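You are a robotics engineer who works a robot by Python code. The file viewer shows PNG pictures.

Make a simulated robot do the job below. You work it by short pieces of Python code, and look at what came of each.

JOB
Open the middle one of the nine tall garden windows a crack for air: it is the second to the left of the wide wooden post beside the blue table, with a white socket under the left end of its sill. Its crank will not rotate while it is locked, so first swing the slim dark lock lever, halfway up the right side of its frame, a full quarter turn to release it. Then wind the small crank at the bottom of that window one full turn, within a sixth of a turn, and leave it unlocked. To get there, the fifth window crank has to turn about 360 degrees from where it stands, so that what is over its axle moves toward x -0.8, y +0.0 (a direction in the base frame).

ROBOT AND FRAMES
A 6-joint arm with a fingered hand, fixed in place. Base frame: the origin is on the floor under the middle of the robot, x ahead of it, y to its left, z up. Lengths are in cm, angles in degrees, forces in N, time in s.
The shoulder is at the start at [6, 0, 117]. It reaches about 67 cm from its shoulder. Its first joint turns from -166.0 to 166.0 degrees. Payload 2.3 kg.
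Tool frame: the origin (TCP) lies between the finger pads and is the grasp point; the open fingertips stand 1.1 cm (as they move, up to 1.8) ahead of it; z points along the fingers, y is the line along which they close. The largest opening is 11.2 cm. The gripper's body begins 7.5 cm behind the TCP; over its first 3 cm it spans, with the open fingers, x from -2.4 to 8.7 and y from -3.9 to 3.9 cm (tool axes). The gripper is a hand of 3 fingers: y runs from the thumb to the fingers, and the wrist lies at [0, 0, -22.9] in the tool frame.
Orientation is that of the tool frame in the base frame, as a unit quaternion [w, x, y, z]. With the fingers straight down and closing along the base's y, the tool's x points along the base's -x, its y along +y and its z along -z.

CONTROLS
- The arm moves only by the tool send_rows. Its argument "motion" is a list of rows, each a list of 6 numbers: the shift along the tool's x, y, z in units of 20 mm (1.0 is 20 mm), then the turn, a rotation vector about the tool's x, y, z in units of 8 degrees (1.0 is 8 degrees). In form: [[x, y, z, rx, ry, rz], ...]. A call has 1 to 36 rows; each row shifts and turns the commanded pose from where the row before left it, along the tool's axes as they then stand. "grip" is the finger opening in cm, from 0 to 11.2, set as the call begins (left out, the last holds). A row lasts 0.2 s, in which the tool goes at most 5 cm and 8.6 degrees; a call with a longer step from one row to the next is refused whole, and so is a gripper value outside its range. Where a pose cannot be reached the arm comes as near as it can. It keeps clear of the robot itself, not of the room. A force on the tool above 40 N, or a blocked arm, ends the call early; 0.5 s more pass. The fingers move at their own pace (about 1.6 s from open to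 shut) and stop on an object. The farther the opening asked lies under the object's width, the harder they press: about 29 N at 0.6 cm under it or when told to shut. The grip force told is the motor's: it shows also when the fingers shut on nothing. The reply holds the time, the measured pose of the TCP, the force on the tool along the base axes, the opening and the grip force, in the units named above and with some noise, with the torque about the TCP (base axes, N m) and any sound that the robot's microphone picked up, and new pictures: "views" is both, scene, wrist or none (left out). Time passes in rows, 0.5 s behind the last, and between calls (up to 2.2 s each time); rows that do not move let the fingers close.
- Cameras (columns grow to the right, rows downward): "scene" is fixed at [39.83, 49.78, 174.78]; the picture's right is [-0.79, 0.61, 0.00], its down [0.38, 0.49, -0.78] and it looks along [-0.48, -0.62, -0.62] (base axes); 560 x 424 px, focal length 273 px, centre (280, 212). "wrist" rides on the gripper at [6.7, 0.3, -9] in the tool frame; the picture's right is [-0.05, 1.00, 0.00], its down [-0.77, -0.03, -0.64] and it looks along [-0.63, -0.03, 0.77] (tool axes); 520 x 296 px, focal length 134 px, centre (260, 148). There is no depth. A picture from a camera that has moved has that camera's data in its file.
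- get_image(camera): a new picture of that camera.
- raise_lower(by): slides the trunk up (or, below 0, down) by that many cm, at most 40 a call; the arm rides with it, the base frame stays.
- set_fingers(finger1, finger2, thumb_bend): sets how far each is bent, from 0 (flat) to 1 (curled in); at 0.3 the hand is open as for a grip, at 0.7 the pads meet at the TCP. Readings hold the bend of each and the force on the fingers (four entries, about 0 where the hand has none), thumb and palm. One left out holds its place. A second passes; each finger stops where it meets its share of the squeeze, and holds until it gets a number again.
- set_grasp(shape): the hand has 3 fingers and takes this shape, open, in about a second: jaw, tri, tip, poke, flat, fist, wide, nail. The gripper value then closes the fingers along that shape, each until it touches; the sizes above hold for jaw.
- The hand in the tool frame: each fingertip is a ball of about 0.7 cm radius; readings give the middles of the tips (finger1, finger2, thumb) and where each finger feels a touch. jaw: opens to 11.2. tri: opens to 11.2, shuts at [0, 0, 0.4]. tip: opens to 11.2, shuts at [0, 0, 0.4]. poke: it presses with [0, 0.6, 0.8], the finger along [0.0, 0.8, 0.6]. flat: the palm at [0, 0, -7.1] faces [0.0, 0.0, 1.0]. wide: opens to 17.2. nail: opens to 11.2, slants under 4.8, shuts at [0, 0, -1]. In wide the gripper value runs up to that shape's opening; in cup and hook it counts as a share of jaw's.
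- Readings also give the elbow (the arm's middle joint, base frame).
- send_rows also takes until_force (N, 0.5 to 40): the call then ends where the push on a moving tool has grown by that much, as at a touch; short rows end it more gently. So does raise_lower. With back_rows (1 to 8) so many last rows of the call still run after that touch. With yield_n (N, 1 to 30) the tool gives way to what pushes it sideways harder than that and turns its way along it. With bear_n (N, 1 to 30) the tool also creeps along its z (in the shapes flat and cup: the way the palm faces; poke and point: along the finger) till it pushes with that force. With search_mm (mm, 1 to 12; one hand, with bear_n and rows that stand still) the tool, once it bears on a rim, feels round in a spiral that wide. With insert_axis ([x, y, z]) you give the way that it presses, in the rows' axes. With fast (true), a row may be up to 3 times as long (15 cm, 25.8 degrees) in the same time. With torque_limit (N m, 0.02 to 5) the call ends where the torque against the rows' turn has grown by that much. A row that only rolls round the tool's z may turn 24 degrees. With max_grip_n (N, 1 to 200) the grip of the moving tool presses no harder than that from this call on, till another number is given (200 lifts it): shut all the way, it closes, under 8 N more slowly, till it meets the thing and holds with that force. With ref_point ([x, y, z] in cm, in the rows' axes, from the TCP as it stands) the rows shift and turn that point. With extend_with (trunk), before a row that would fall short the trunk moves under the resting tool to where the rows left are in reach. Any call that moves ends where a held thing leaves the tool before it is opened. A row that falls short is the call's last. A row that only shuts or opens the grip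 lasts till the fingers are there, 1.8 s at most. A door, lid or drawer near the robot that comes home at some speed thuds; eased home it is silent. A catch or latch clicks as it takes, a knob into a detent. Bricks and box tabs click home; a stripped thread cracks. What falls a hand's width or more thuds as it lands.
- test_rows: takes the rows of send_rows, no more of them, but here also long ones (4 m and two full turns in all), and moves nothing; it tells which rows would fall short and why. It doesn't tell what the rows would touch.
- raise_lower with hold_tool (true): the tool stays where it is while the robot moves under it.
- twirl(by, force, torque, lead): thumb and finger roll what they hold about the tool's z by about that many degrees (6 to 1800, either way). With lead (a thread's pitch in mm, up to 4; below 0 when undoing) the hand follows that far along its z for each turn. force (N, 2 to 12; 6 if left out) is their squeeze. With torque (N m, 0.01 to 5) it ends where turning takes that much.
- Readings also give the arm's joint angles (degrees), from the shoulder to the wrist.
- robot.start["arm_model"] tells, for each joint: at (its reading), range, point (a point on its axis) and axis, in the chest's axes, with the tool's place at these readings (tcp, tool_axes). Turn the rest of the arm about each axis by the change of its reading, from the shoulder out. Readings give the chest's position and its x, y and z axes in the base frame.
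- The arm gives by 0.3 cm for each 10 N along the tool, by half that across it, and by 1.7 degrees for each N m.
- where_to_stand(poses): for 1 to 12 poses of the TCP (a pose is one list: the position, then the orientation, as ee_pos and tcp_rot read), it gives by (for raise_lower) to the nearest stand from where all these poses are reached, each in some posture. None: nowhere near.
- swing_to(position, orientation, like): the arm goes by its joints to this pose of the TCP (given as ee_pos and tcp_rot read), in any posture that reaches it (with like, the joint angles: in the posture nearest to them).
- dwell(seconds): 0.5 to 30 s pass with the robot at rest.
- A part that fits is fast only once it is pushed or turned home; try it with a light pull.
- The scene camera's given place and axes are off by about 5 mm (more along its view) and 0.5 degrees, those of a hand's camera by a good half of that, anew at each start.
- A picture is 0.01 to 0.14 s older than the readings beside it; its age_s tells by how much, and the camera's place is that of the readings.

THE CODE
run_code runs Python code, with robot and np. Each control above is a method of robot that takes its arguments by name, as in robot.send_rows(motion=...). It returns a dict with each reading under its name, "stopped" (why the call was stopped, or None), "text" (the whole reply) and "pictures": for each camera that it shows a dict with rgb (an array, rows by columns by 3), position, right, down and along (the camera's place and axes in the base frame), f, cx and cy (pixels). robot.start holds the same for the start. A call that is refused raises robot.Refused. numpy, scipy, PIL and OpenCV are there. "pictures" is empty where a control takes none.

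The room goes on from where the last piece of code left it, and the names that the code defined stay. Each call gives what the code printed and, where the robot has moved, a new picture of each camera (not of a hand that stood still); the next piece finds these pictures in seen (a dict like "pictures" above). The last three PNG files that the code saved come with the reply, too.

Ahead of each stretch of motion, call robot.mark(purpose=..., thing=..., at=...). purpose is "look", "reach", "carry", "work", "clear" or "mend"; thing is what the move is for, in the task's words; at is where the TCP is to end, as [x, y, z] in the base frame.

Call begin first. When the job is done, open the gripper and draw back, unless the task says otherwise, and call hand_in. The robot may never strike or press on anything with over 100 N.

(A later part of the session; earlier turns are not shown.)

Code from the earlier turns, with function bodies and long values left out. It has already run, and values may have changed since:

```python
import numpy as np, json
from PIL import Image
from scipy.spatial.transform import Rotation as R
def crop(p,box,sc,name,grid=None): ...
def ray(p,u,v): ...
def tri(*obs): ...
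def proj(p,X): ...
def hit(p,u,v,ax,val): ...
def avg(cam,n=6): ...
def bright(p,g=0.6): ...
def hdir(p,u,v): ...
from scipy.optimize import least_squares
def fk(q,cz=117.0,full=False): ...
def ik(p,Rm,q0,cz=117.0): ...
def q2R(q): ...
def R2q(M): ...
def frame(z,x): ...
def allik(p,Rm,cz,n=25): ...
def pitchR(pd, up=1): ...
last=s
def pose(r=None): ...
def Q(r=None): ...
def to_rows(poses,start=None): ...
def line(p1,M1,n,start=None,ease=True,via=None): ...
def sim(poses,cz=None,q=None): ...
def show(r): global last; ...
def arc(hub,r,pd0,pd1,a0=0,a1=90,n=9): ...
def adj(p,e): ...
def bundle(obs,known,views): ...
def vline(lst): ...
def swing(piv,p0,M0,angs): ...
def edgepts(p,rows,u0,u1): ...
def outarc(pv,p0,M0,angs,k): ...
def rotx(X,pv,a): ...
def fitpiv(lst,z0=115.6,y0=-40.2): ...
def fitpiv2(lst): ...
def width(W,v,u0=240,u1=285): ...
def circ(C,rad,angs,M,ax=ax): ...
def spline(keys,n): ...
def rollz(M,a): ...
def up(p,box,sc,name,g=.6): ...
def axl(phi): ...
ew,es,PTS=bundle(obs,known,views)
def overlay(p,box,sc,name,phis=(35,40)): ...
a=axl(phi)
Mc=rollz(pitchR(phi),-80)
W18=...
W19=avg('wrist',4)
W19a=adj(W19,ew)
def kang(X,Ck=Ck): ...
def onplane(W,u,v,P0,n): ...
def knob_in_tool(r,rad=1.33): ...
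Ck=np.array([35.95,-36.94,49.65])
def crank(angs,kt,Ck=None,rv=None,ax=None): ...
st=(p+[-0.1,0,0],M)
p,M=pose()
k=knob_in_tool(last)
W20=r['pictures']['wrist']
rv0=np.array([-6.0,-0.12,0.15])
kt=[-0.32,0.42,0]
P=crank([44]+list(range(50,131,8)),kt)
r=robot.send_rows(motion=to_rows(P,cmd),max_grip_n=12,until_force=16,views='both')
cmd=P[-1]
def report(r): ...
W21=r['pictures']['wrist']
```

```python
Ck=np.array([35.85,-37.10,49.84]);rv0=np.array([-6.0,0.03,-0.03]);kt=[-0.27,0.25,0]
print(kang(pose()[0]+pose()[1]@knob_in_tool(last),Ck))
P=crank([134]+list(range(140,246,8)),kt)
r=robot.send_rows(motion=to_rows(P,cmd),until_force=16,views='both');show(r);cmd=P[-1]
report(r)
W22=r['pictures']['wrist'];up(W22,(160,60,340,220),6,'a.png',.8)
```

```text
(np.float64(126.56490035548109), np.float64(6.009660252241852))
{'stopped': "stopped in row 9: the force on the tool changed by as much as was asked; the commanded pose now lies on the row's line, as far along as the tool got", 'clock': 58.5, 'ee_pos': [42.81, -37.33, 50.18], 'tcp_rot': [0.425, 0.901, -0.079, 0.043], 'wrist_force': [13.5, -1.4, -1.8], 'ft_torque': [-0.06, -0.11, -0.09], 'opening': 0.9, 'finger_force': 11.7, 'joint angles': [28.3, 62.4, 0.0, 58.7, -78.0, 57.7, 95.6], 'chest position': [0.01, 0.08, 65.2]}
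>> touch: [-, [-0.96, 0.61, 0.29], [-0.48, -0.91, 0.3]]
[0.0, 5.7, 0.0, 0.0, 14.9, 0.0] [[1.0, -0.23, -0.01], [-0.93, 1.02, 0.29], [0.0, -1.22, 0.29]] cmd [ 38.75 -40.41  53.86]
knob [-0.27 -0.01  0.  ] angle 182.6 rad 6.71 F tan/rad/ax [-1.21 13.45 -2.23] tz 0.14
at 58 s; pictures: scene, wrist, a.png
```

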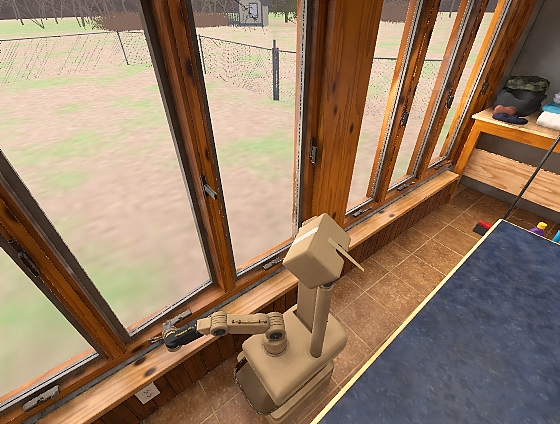

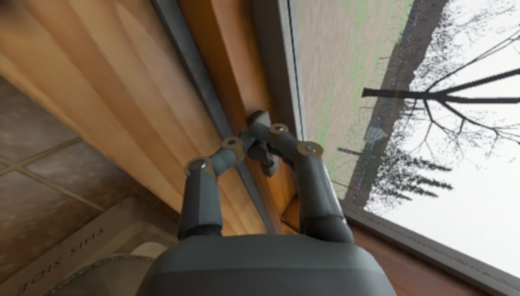

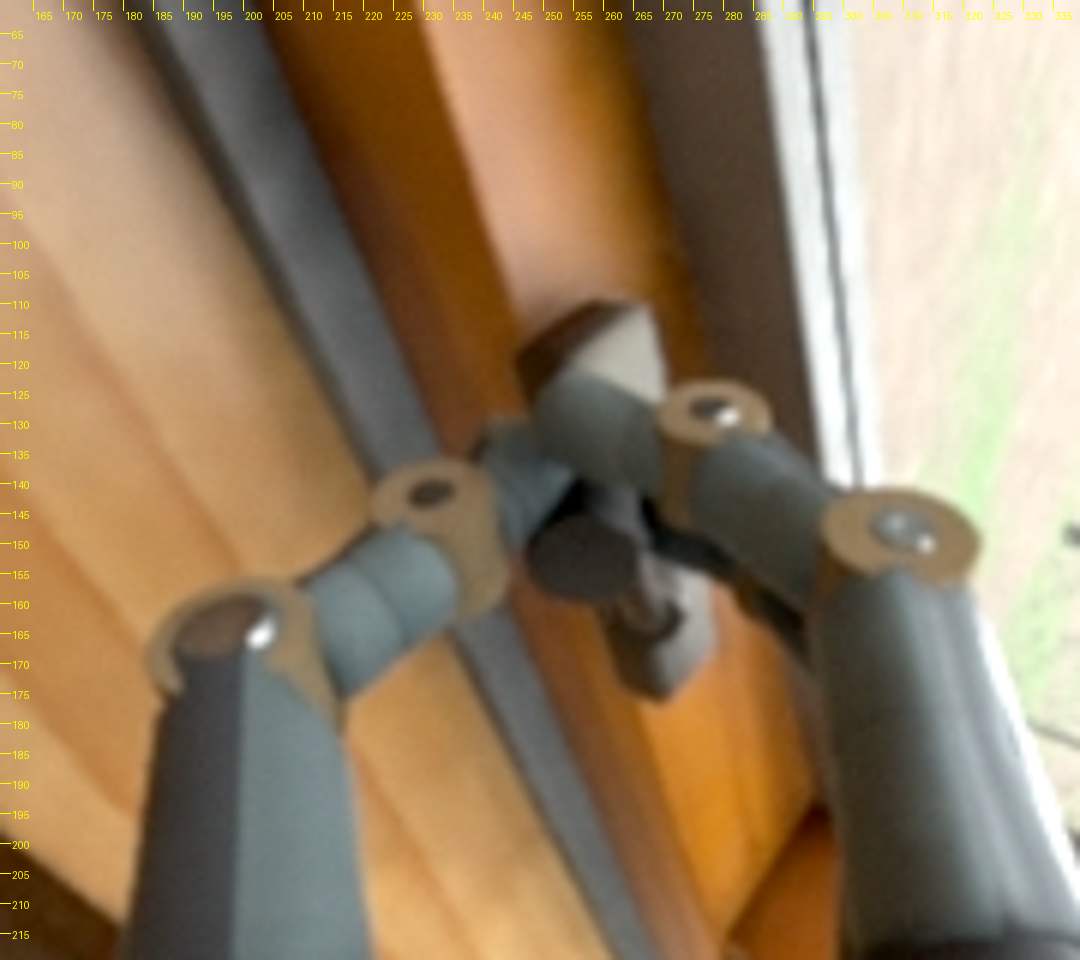

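```python
W22a=adj(W22,ew);X=onplane(W22a,257,152,PTS['kTip'],a);p,M=pose();print(X,kang(X+[-0.1,0,0],Ck),M.T@(X+[-0.1,0,0]-p))
robot.mark(purpose='mend',thing='crank of the middle window',at=p.round(1).tolist())
r=robot.set_fingers(finger1=0.69,finger2=0.64,thumb_bend=0.655);show(r);print(r['text'])
W23=avg('wrist',3);up(W23,(160,60,340,220),6,'a.png',.8)
```

```text
[ 41.89 -36.51  50.31] (np.float64(179.43292709879552), np.float64(5.942254432634951)) [-1.07 -0.24 -0.72]
{'stopped': None, 'clock': 59.8, 'ee_pos': [42.25, -37.38, 50.04], 'tcp_rot': [0.426, 0.901, -0.079, 0.036], 'wrist_force': [2.1, 1.6, -0.3], 'ft_torque': [-0.02, -0.06, 0.04], 'opening': 0.6, 'finger_force': 2.8, 'joint angles': [28.3, 62.5, 0.0, 58.8, -78.4, 58.6, 95.3], 'chest position': [-0.06, 0.01, 65.04]}
>> touch: [-, [-0.82, 1.08, 0.25], [-0.22, -0.59, 0.29]]
clock: 59.8
ee_pos: [42.25, -37.38, 50.04]
tcp_rot: [0.426, 0.901, -0.079, 0.036]
wrist_force: [2.1, 1.6, -0.3]
mean force: [4.08, 0.22, -1.16]
ft_torque: [-0.02, -0.06, 0.04]
opening: 0.6
finger_force: 2.8
shape: fingers
bend: [0.69, 0.64, 0.67]
finger forces: [0.0, 1.0, 0.0, 0.0, 3.9, 0.1]
fingertips: [[1.03, 0.83, 0.35], [-0.94, 1.73, 0.28], [0.0, -1.12, 0.31]]
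touch: [-, [-0.82, 1.08, 0.25], [-0.22, -0.59, 0.29]]
joint angles: [28.3, 62.5, 0.0, 58.8, -78.4, 58.6, 95.3]
elbow: [25.28, -10.31, 73.22]
trunk travel left (down, up): [-0.6, 58.4]
chest position: [-0.06, 0.01, 65.04]
chest axes: [[1.0, 0.0001, -0.0004], [-0.0001, 1.0, -0.0002], [0.0004, 0.0002, 1.0]]
at 60 s; pictures: scene, wrist, a.png
```

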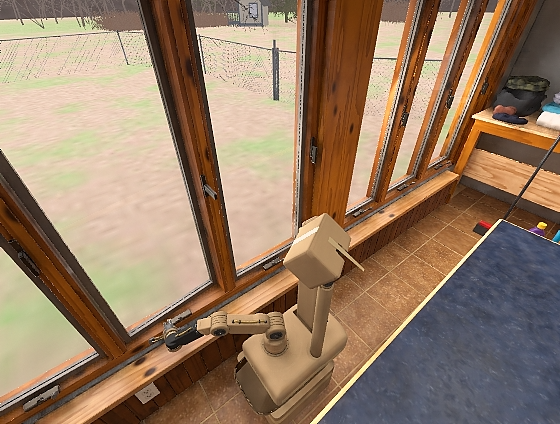

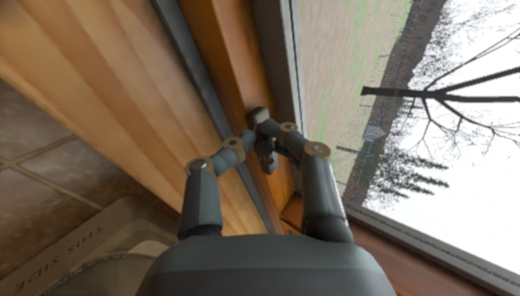

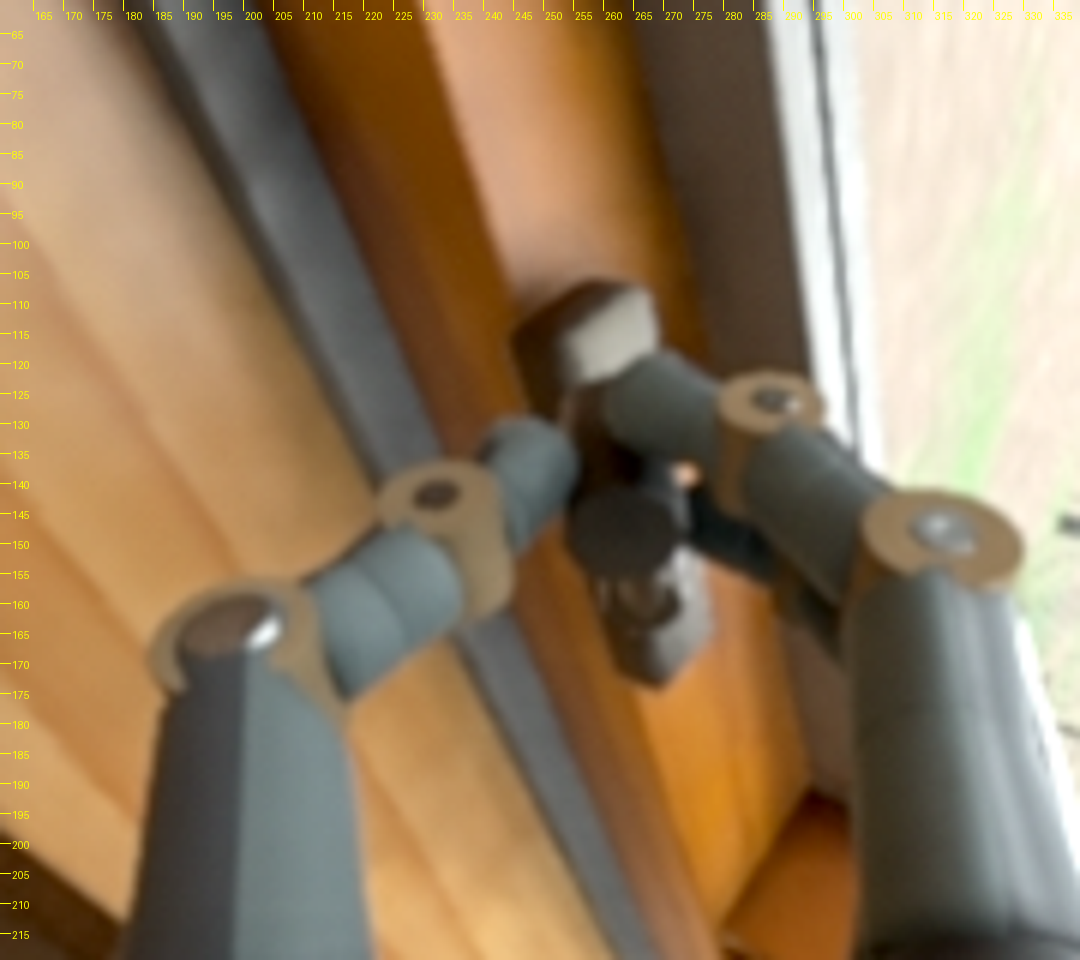

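```python
p,M=pose();kt=[-0.36,0.33,0]
print(kang(p+M@np.array([-.5,.28,0]),Ck),crank([186],kt)[0][0])
st=(p+[-0.12,0,0],M)
robot.mark(purpose='work',thing='crank of the middle window',at=crank([362],kt)[0][0].round(1).tolist())
P=crank([189,194]+list(range(200,281,8)),kt)
r=robot.send_rows(motion=to_rows(P,st),until_force=14,views='both');show(r);cmd=P[-1]
knob_in_tool.__defaults__=(1.47,)
report(r)
W24=r['pictures']['wrist'];up(W24,(160,60,340,220),6,'a.png',.8)
```

```text
(np.float64(-175.3144253418361), np.float64(5.882307854317726)) [ 42.22 -37.36  50.16]
{'stopped': 'stopped in row 3: the held thing left the tool; the commanded pose is now the measured one', 'clock': 60.8, 'ee_pos': [42.23, -37.43, 50.48], 'tcp_rot': [0.426, 0.901, -0.079, 0.036], 'wrist_force': [2.1, 1.1, -1.3], 'ft_torque': [0.02, -0.03, 0.02], 'opening': 0.98, 'finger_force': 1.5, 'joint angles': [28.6, 62.2, 0.0, 58.4, -77.9, 58.8, 94.2], 'chest position': [-0.07, 0.03, 65.04]}
>> touch: [-, -, [-0.19, -0.89, 0.54]]
[0.0, 0.0, 0.0, 0.0, 2.6, 0.0] [[1.03, 0.83, 0.35], [-1.02, 1.5, 0.31], [0.04, -1.53, 0.35]] cmd [ 35.18 -40.68  54.19]
knob [-0.28  0.06  0.  ] angle 186.3 rad 6.14 F tan/rad/ax [-1.94  1.89  0.02] tz 0.01
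at 61 s; pictures: scene, wrist, a.png
```

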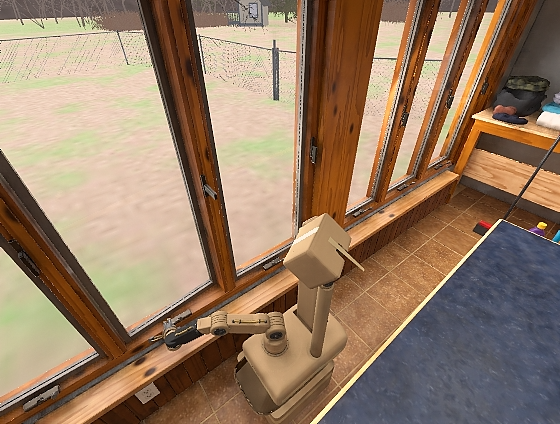

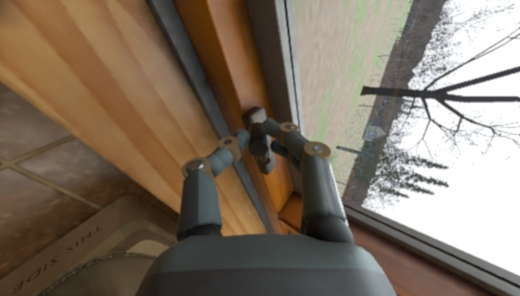

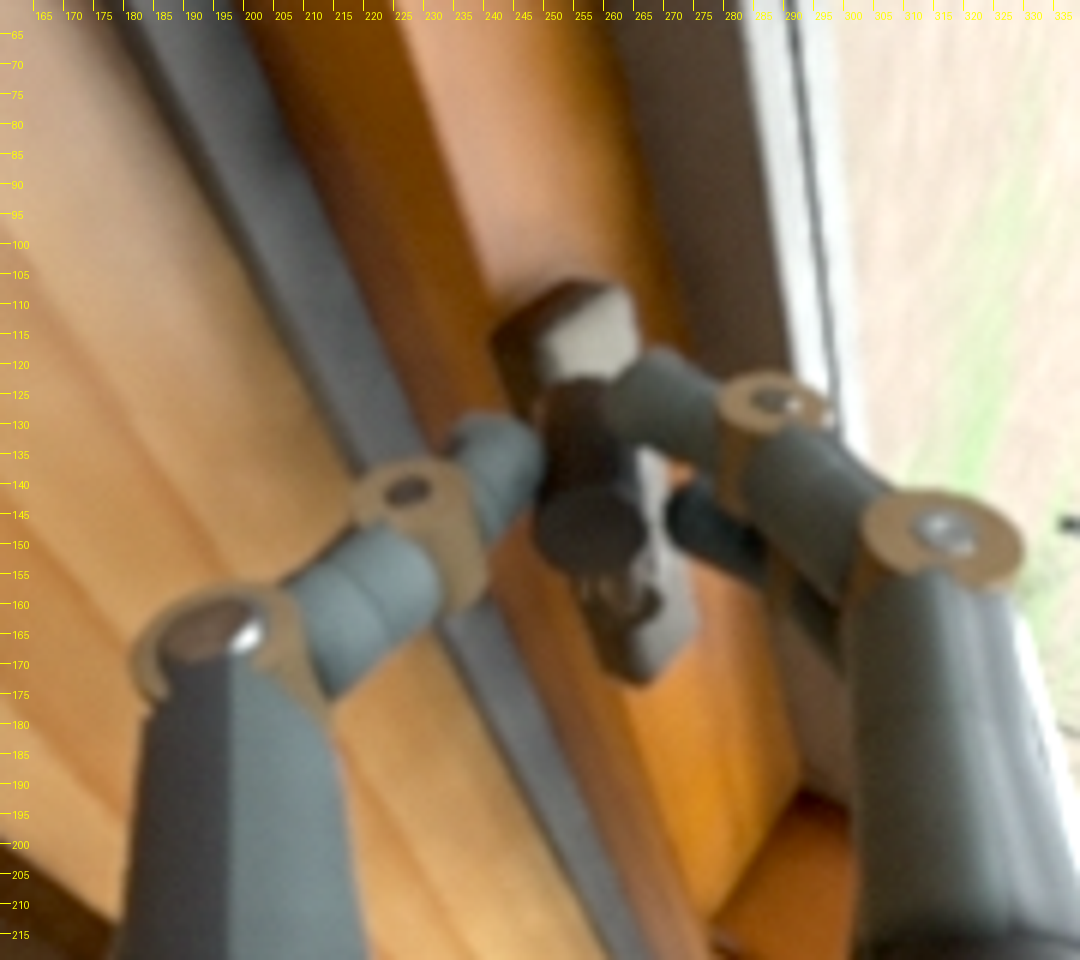

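```python
p,M=pose();W24a=adj(W24,ew);X=onplane(W24a,258,147.5,PTS['kTip'],a)+[-0.1,0,0];an,rad=kang(X,Ck);an%=360;print(an,rad,M.T@(X-p))
robot.mark(purpose='mend',thing='crank of the middle window',at=p.round(1).tolist())
kt=[-0.15,0.1,0];tg=crank([an],kt)[0];print(tg[0],p)
r=robot.send_rows(motion=to_rows([tg])+[[0]*6]*5,grip=0,max_grip_n=8,views='wrist');show(r);cmd=tg
knob_in_tool.__defaults__=(1.38,)
report(r)
W25=r['pictures']['wrist'];up(W25,(160,60,340,220),6,'a.png',.8)
```

```text
184.9140156866494 5.98947310281229 [-0.44 -0.07 -0.6 ]
[ 41.99 -37.4   50.22] [ 42.23 -37.43  50.48]
{'stopped': None, 'clock': 62.1, 'ee_pos': [42.06, -37.51, 50.22], 'tcp_rot': [0.426, 0.9, -0.079, 0.036], 'wrist_force': [4.9, 0.4, -0.1], 'ft_torque': [0.0, 0.0, 0.02], 'opening': 0.93, 'finger_force': 8.3, 'joint angles': [28.6, 62.1, 0.0, 59.3, -78.4, 58.2, 95.4], 'chest position': [-0.05, 0.02, 65.04]}
>> touch: [[0.5, 0.5, 0.26], [-0.83, 1.13, 0.31], [-0.07, -0.5, 0.28]]
[3.7, 2.9, 0.1, 0.1, 7.3, 0.1] [[0.96, 0.47, 0.28], [-1.02, 1.69, 0.41], [-0.04, -1.04, 0.29]] cmd [ 41.99 -37.4   50.22]
knob [-0.43  0.36  0.  ] angle 187.9 rad 5.79 F tan/rad/ax [-1.04  4.8   0.25] tz -0.01
at 62 s; pictures: scene, wrist, a.png
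```

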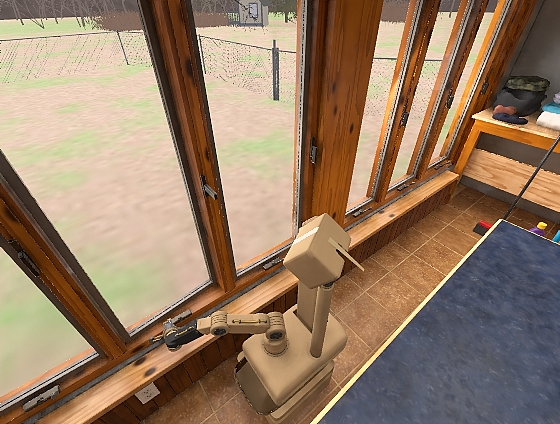

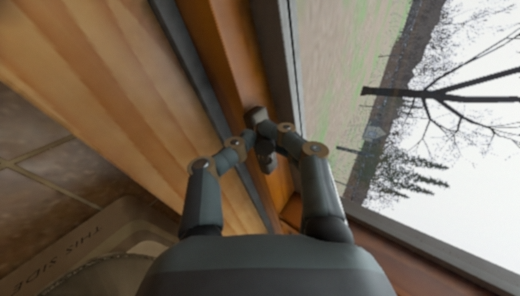

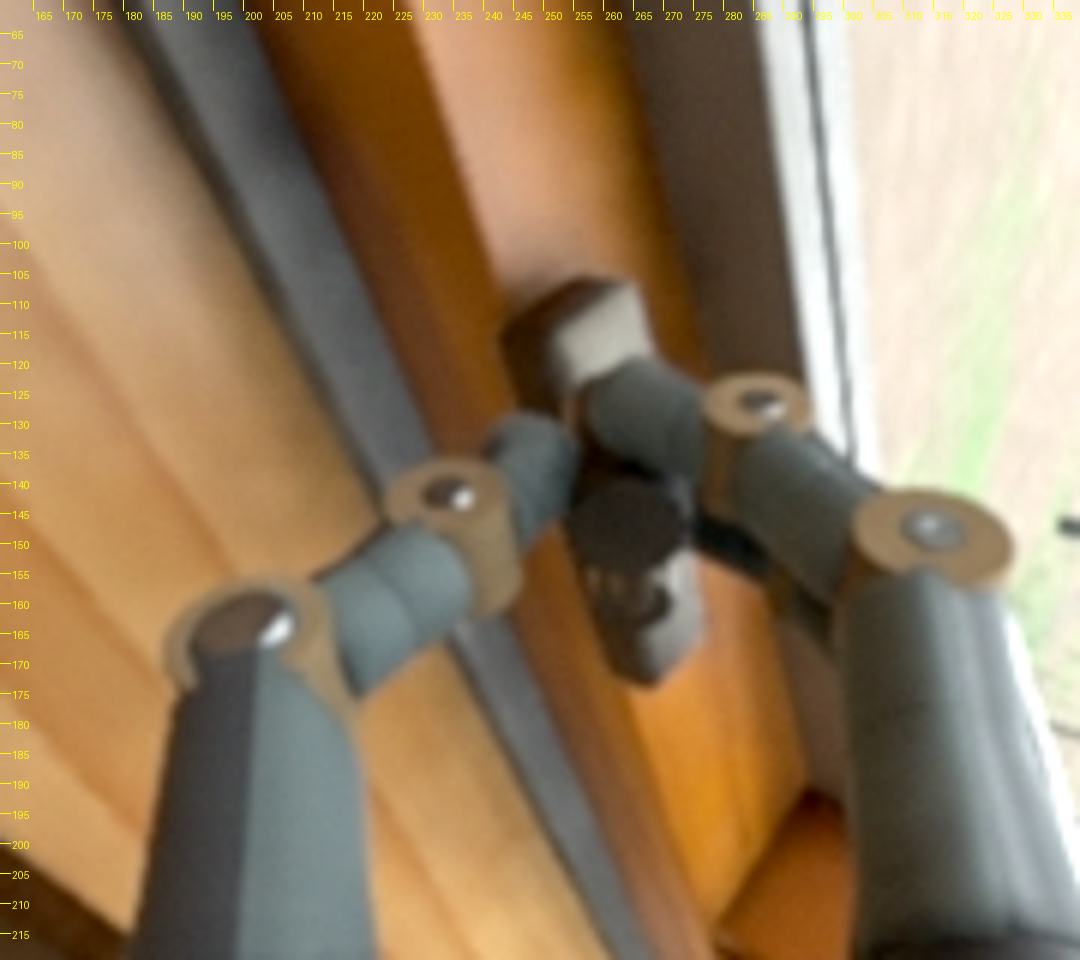

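```python
kt=[-0.3,0.3,0];rv0=np.array([-5.9,0.03,-0.03])
robot.mark(purpose='work',thing='crank of the middle window',at=crank([362],kt)[0][0].round(1).tolist())
P=crank([190,195]+list(range(202,283,8)),kt)
r=robot.send_rows(motion=to_rows(P,cmd),until_force=14,views='both');show(r);cmd=P[-1]
report(r)
W26=r['pictures']['wrist'];up(W26,(160,60,340,220),6,'a.png',.8)
```

```text
{'stopped': None, 'clock': 66.6, 'ee_pos': [35.09, -40.48, 54.0], 'tcp_rot': [0.427, 0.9, -0.079, 0.036], 'wrist_force': [3.0, -1.0, -0.4], 'ft_torque': [-0.02, -0.05, -0.03], 'opening': 0.84, 'finger_force': 7.9, 'joint angles': [38.1, 45.3, 0.0, 82.1, -83.0, 46.8, 102.2], 'chest position': [-0.08, 0.01, 65.04]}
>> touch: [[0.47, 0.56, 0.45], [-0.83, 1.27, 0.49], [-0.08, -0.35, 0.33]]
[3.5, 5.3, 0.0, 0.0, 6.5, 0.1] [[0.98, 0.67, 0.37], [-0.92, 1.63, 0.43], [-0.03, -0.89, 0.3]] cmd [ 34.93 -40.61  54.1 ]
knob [-0.37  0.41  0.  ] angle 281.4 rad 5.82 F tan/rad/ax [-3.   -0.3  -1.03] tz 0.06
at 67 s; pictures: scene, wrist, a.png
```

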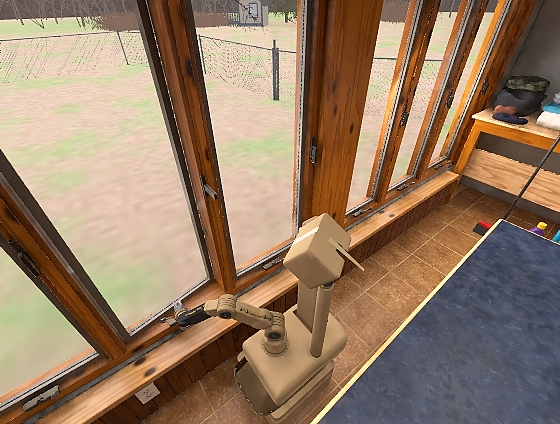

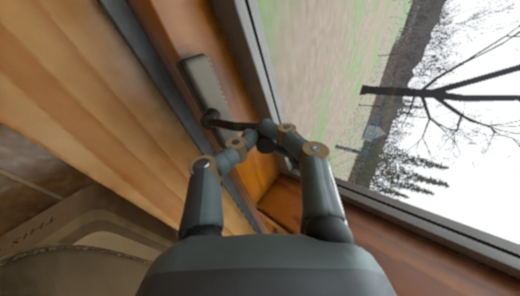

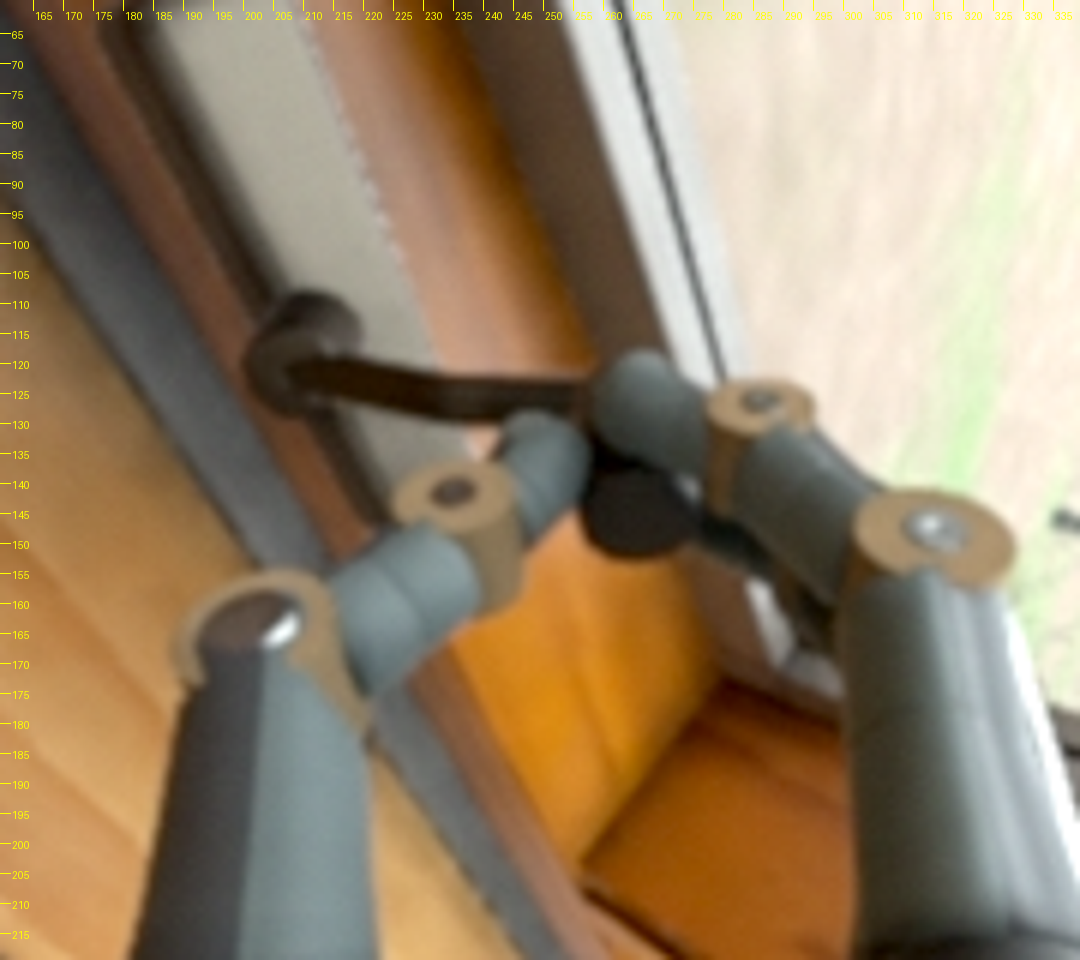

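```python
kt=[-0.33,0.33,0];rv0=np.array([-5.95,0.03,-0.03])
P=crank([287]+list(range(294,351,8))+[356,360,362],kt)
r=robot.send_rows(motion=to_rows(P,cmd),until_force=14,views='both');show(r);cmd=P[-1]
report(r)
W27=r['pictures']['wrist'];up(W27,(190,20,350,200),6,'a.png',.8)
```

```text
{'stopped': None, 'clock': 70.3, 'ee_pos': [30.23, -36.73, 49.65], 'tcp_rot': [0.428, 0.9, -0.081, 0.037], 'wrist_force': [0.2, -0.4, 5.0], 'ft_torque': [-0.03, -0.09, -0.08], 'opening': 0.99, 'finger_force': 8.2, 'joint angles': [38.3, 41.0, 0.0, 107.2, -108.2, 44.1, 136.0], 'chest position': [-0.08, 0.04, 65.12]}
>> touch: [[0.49, 0.71, 0.54], [-0.66, 1.36, 0.32], [-0.07, -0.38, 0.31]]
[5.0, 7.8, 0.0, 0.1, 5.9, 0.1] [[0.94, 0.79, 0.49], [-0.98, 1.61, 0.31], [0.02, -1.0, 0.27]] cmd [ 30.29 -36.77  49.44]
knob [-0.37  0.35  0.  ] angle 0.6 rad 6.05 F tan/rad/ax [-4.11 -0.27  2.87] tz 0.12
at 70 s; pictures: scene, wrist, a.png
```

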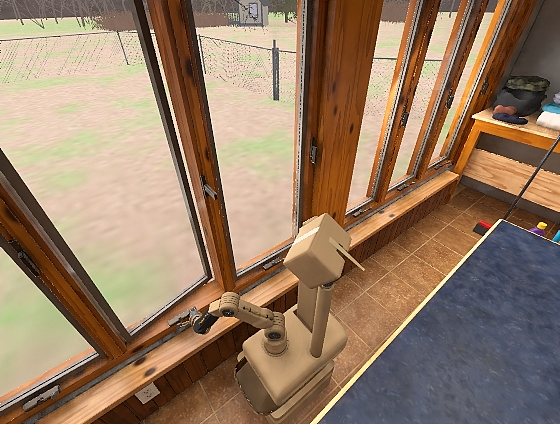

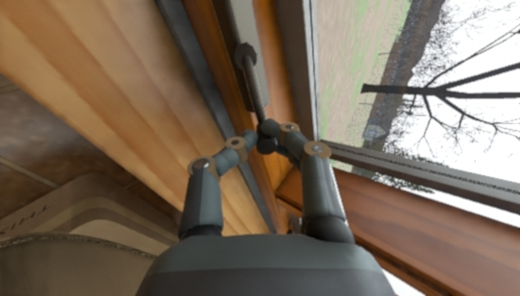

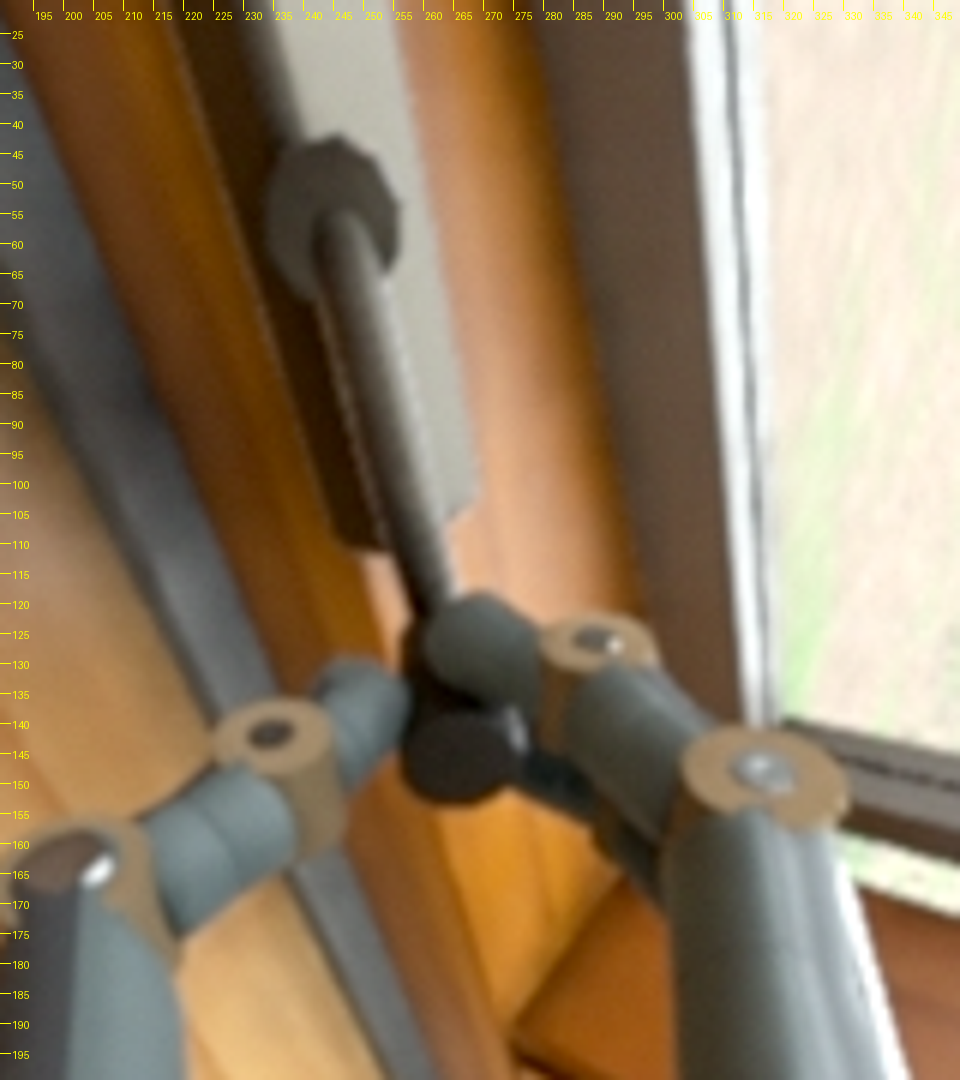

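```python
p,M=pose();end=p+10*a+[0,1,5]
P=line(end,Mc,9,via=p+7*a);print(robot.test_rows(motion=to_rows(P))['text'].split('\n')[0])
robot.mark(purpose='clear',thing='crank of the middle window',at=end.round(1).tolist())
r=robot.send_rows(motion=[[0]*6]*2+to_rows(P),grip=5.0,max_grip_n=200,views='both');show(r)
W28=avg('wrist',4);S28=avg('scene',4);W28a=adj(W28,ew)
print(proj(W28a,PTS['kTip'])-.5,proj(W28a,PTS['cHub'])-.5)
up(W28,(170,0,290,135),7,'a.png',.8)
Image.fromarray(S28['rgb']).resize((1680,1272),Image.LANCZOS).save('b.png')
crop(bright(S28,.7),(185,160,235,215),14,'c.png',5)
```

```text
every row is in reach
{'stopped': None, 'clock': 74.4, 'ee_pos': [30.23, -28.3, 60.92], 'tcp_rot': [0.424, 0.902, -0.076, 0.04], 'wrist_force': [0.1, -0.4, -0.5], 'ft_torque': [-0.03, 0.01, -0.01], 'opening': 4.98, 'finger_force': 0.0, 'joint angles': [24.1, 13.5, 0.0, 116.1, -82.9, 57.4, 107.1], 'chest position': [-0.07, 0.04, 65.11]}
[243.05  99.04] [233.48  53.48]
at 74 s; pictures: scene, wrist, a.png, b.png, c.png
```

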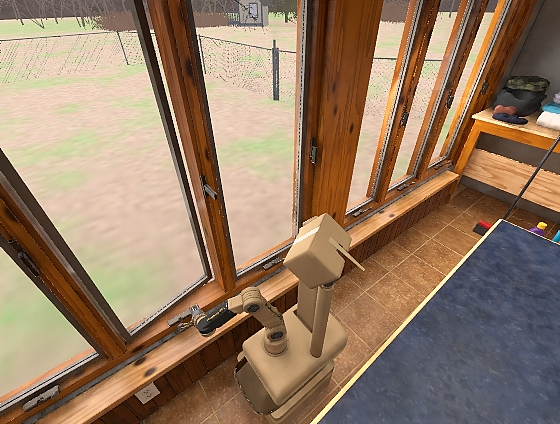

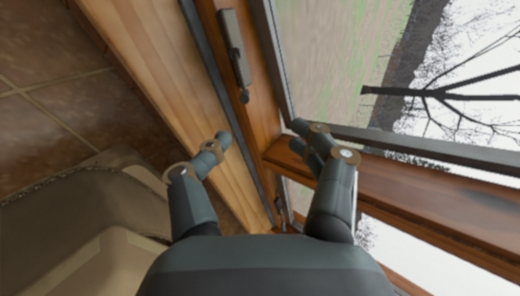

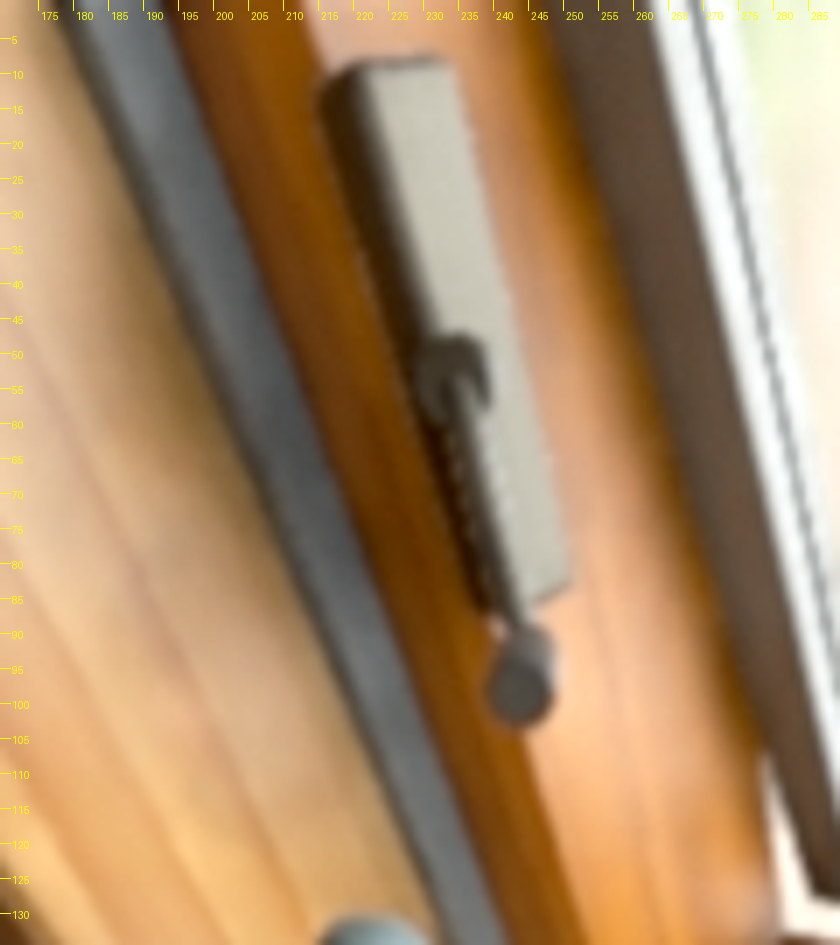

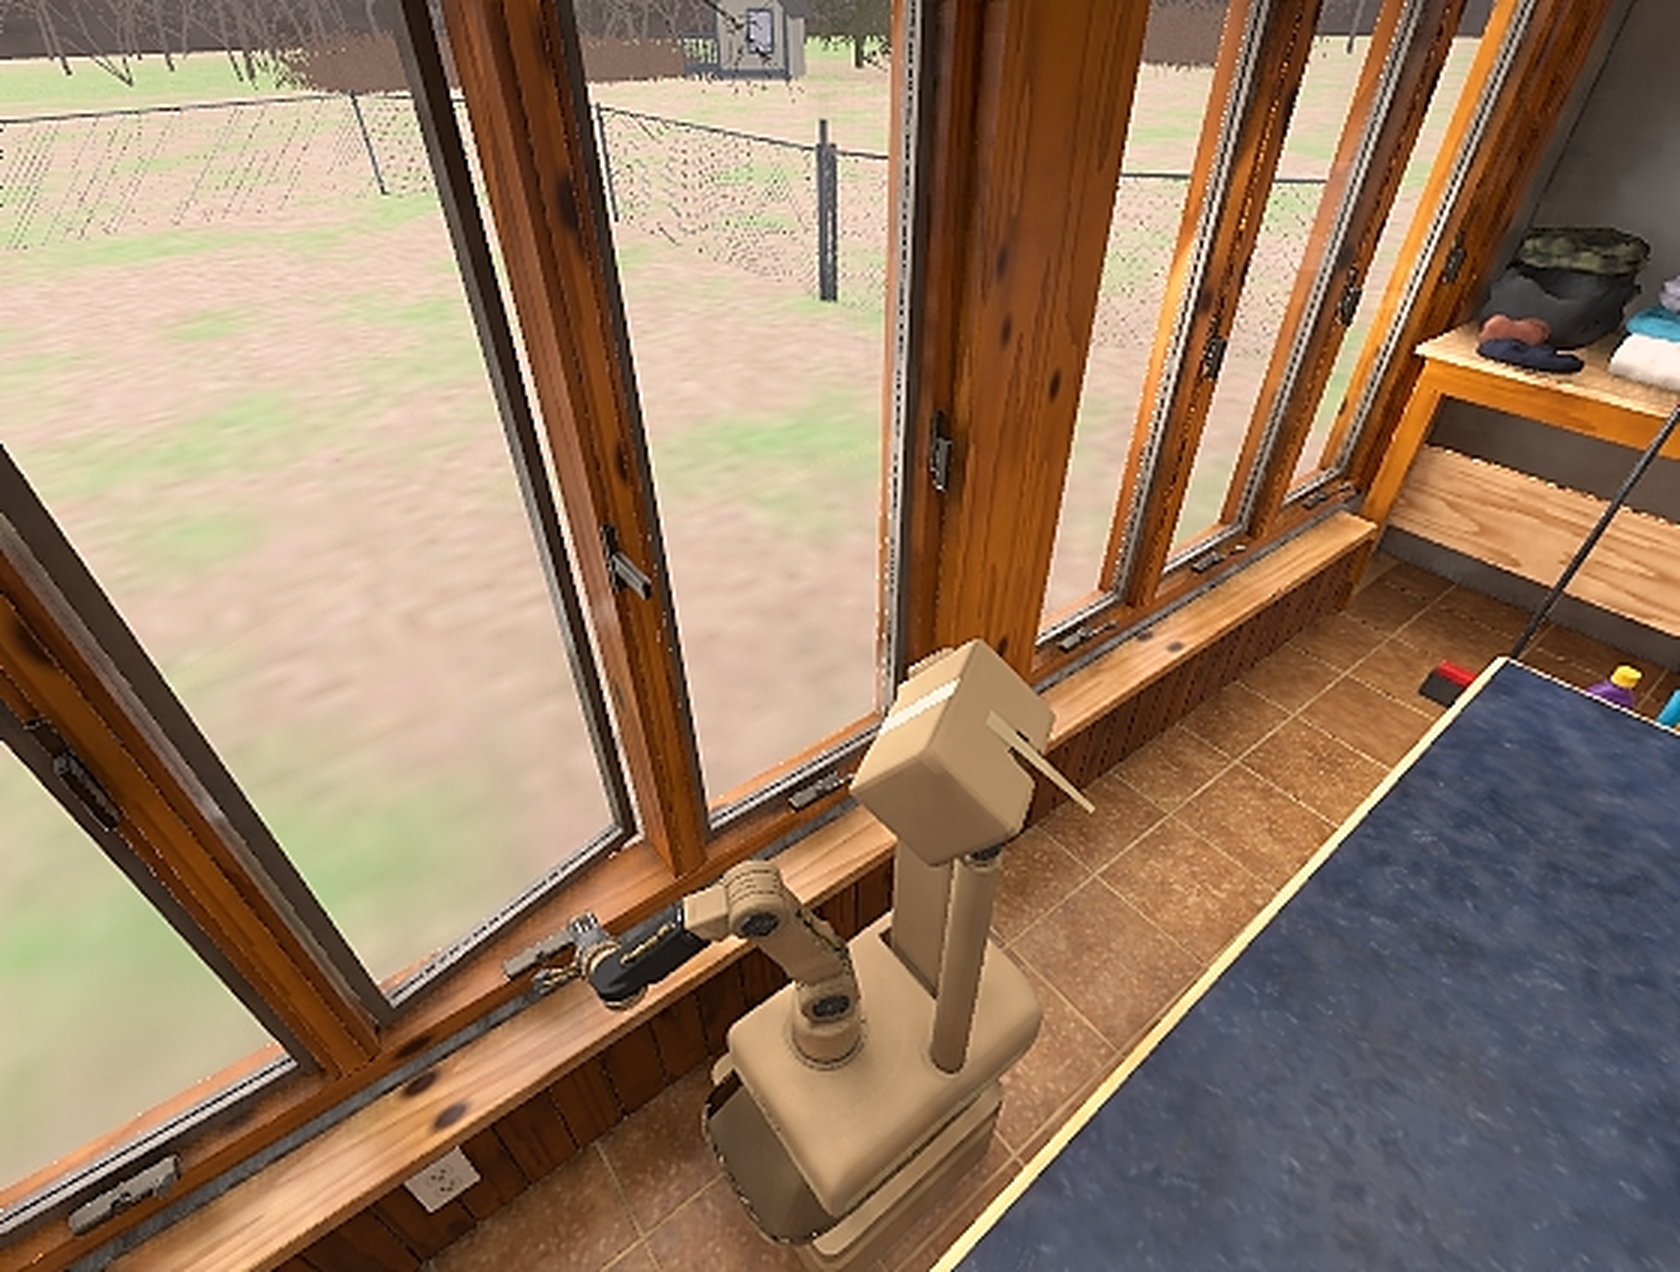

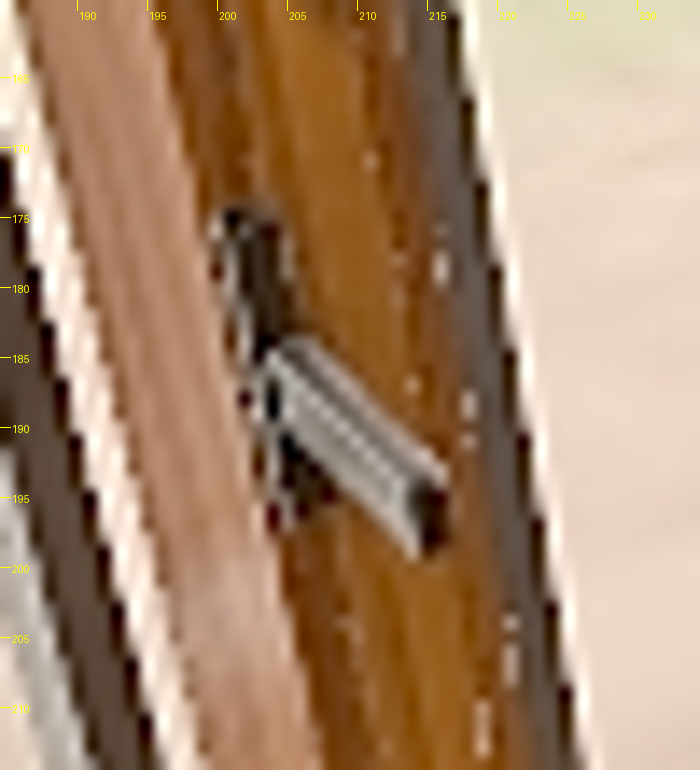

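Request:
hand_in()

```text
Handed in.
```

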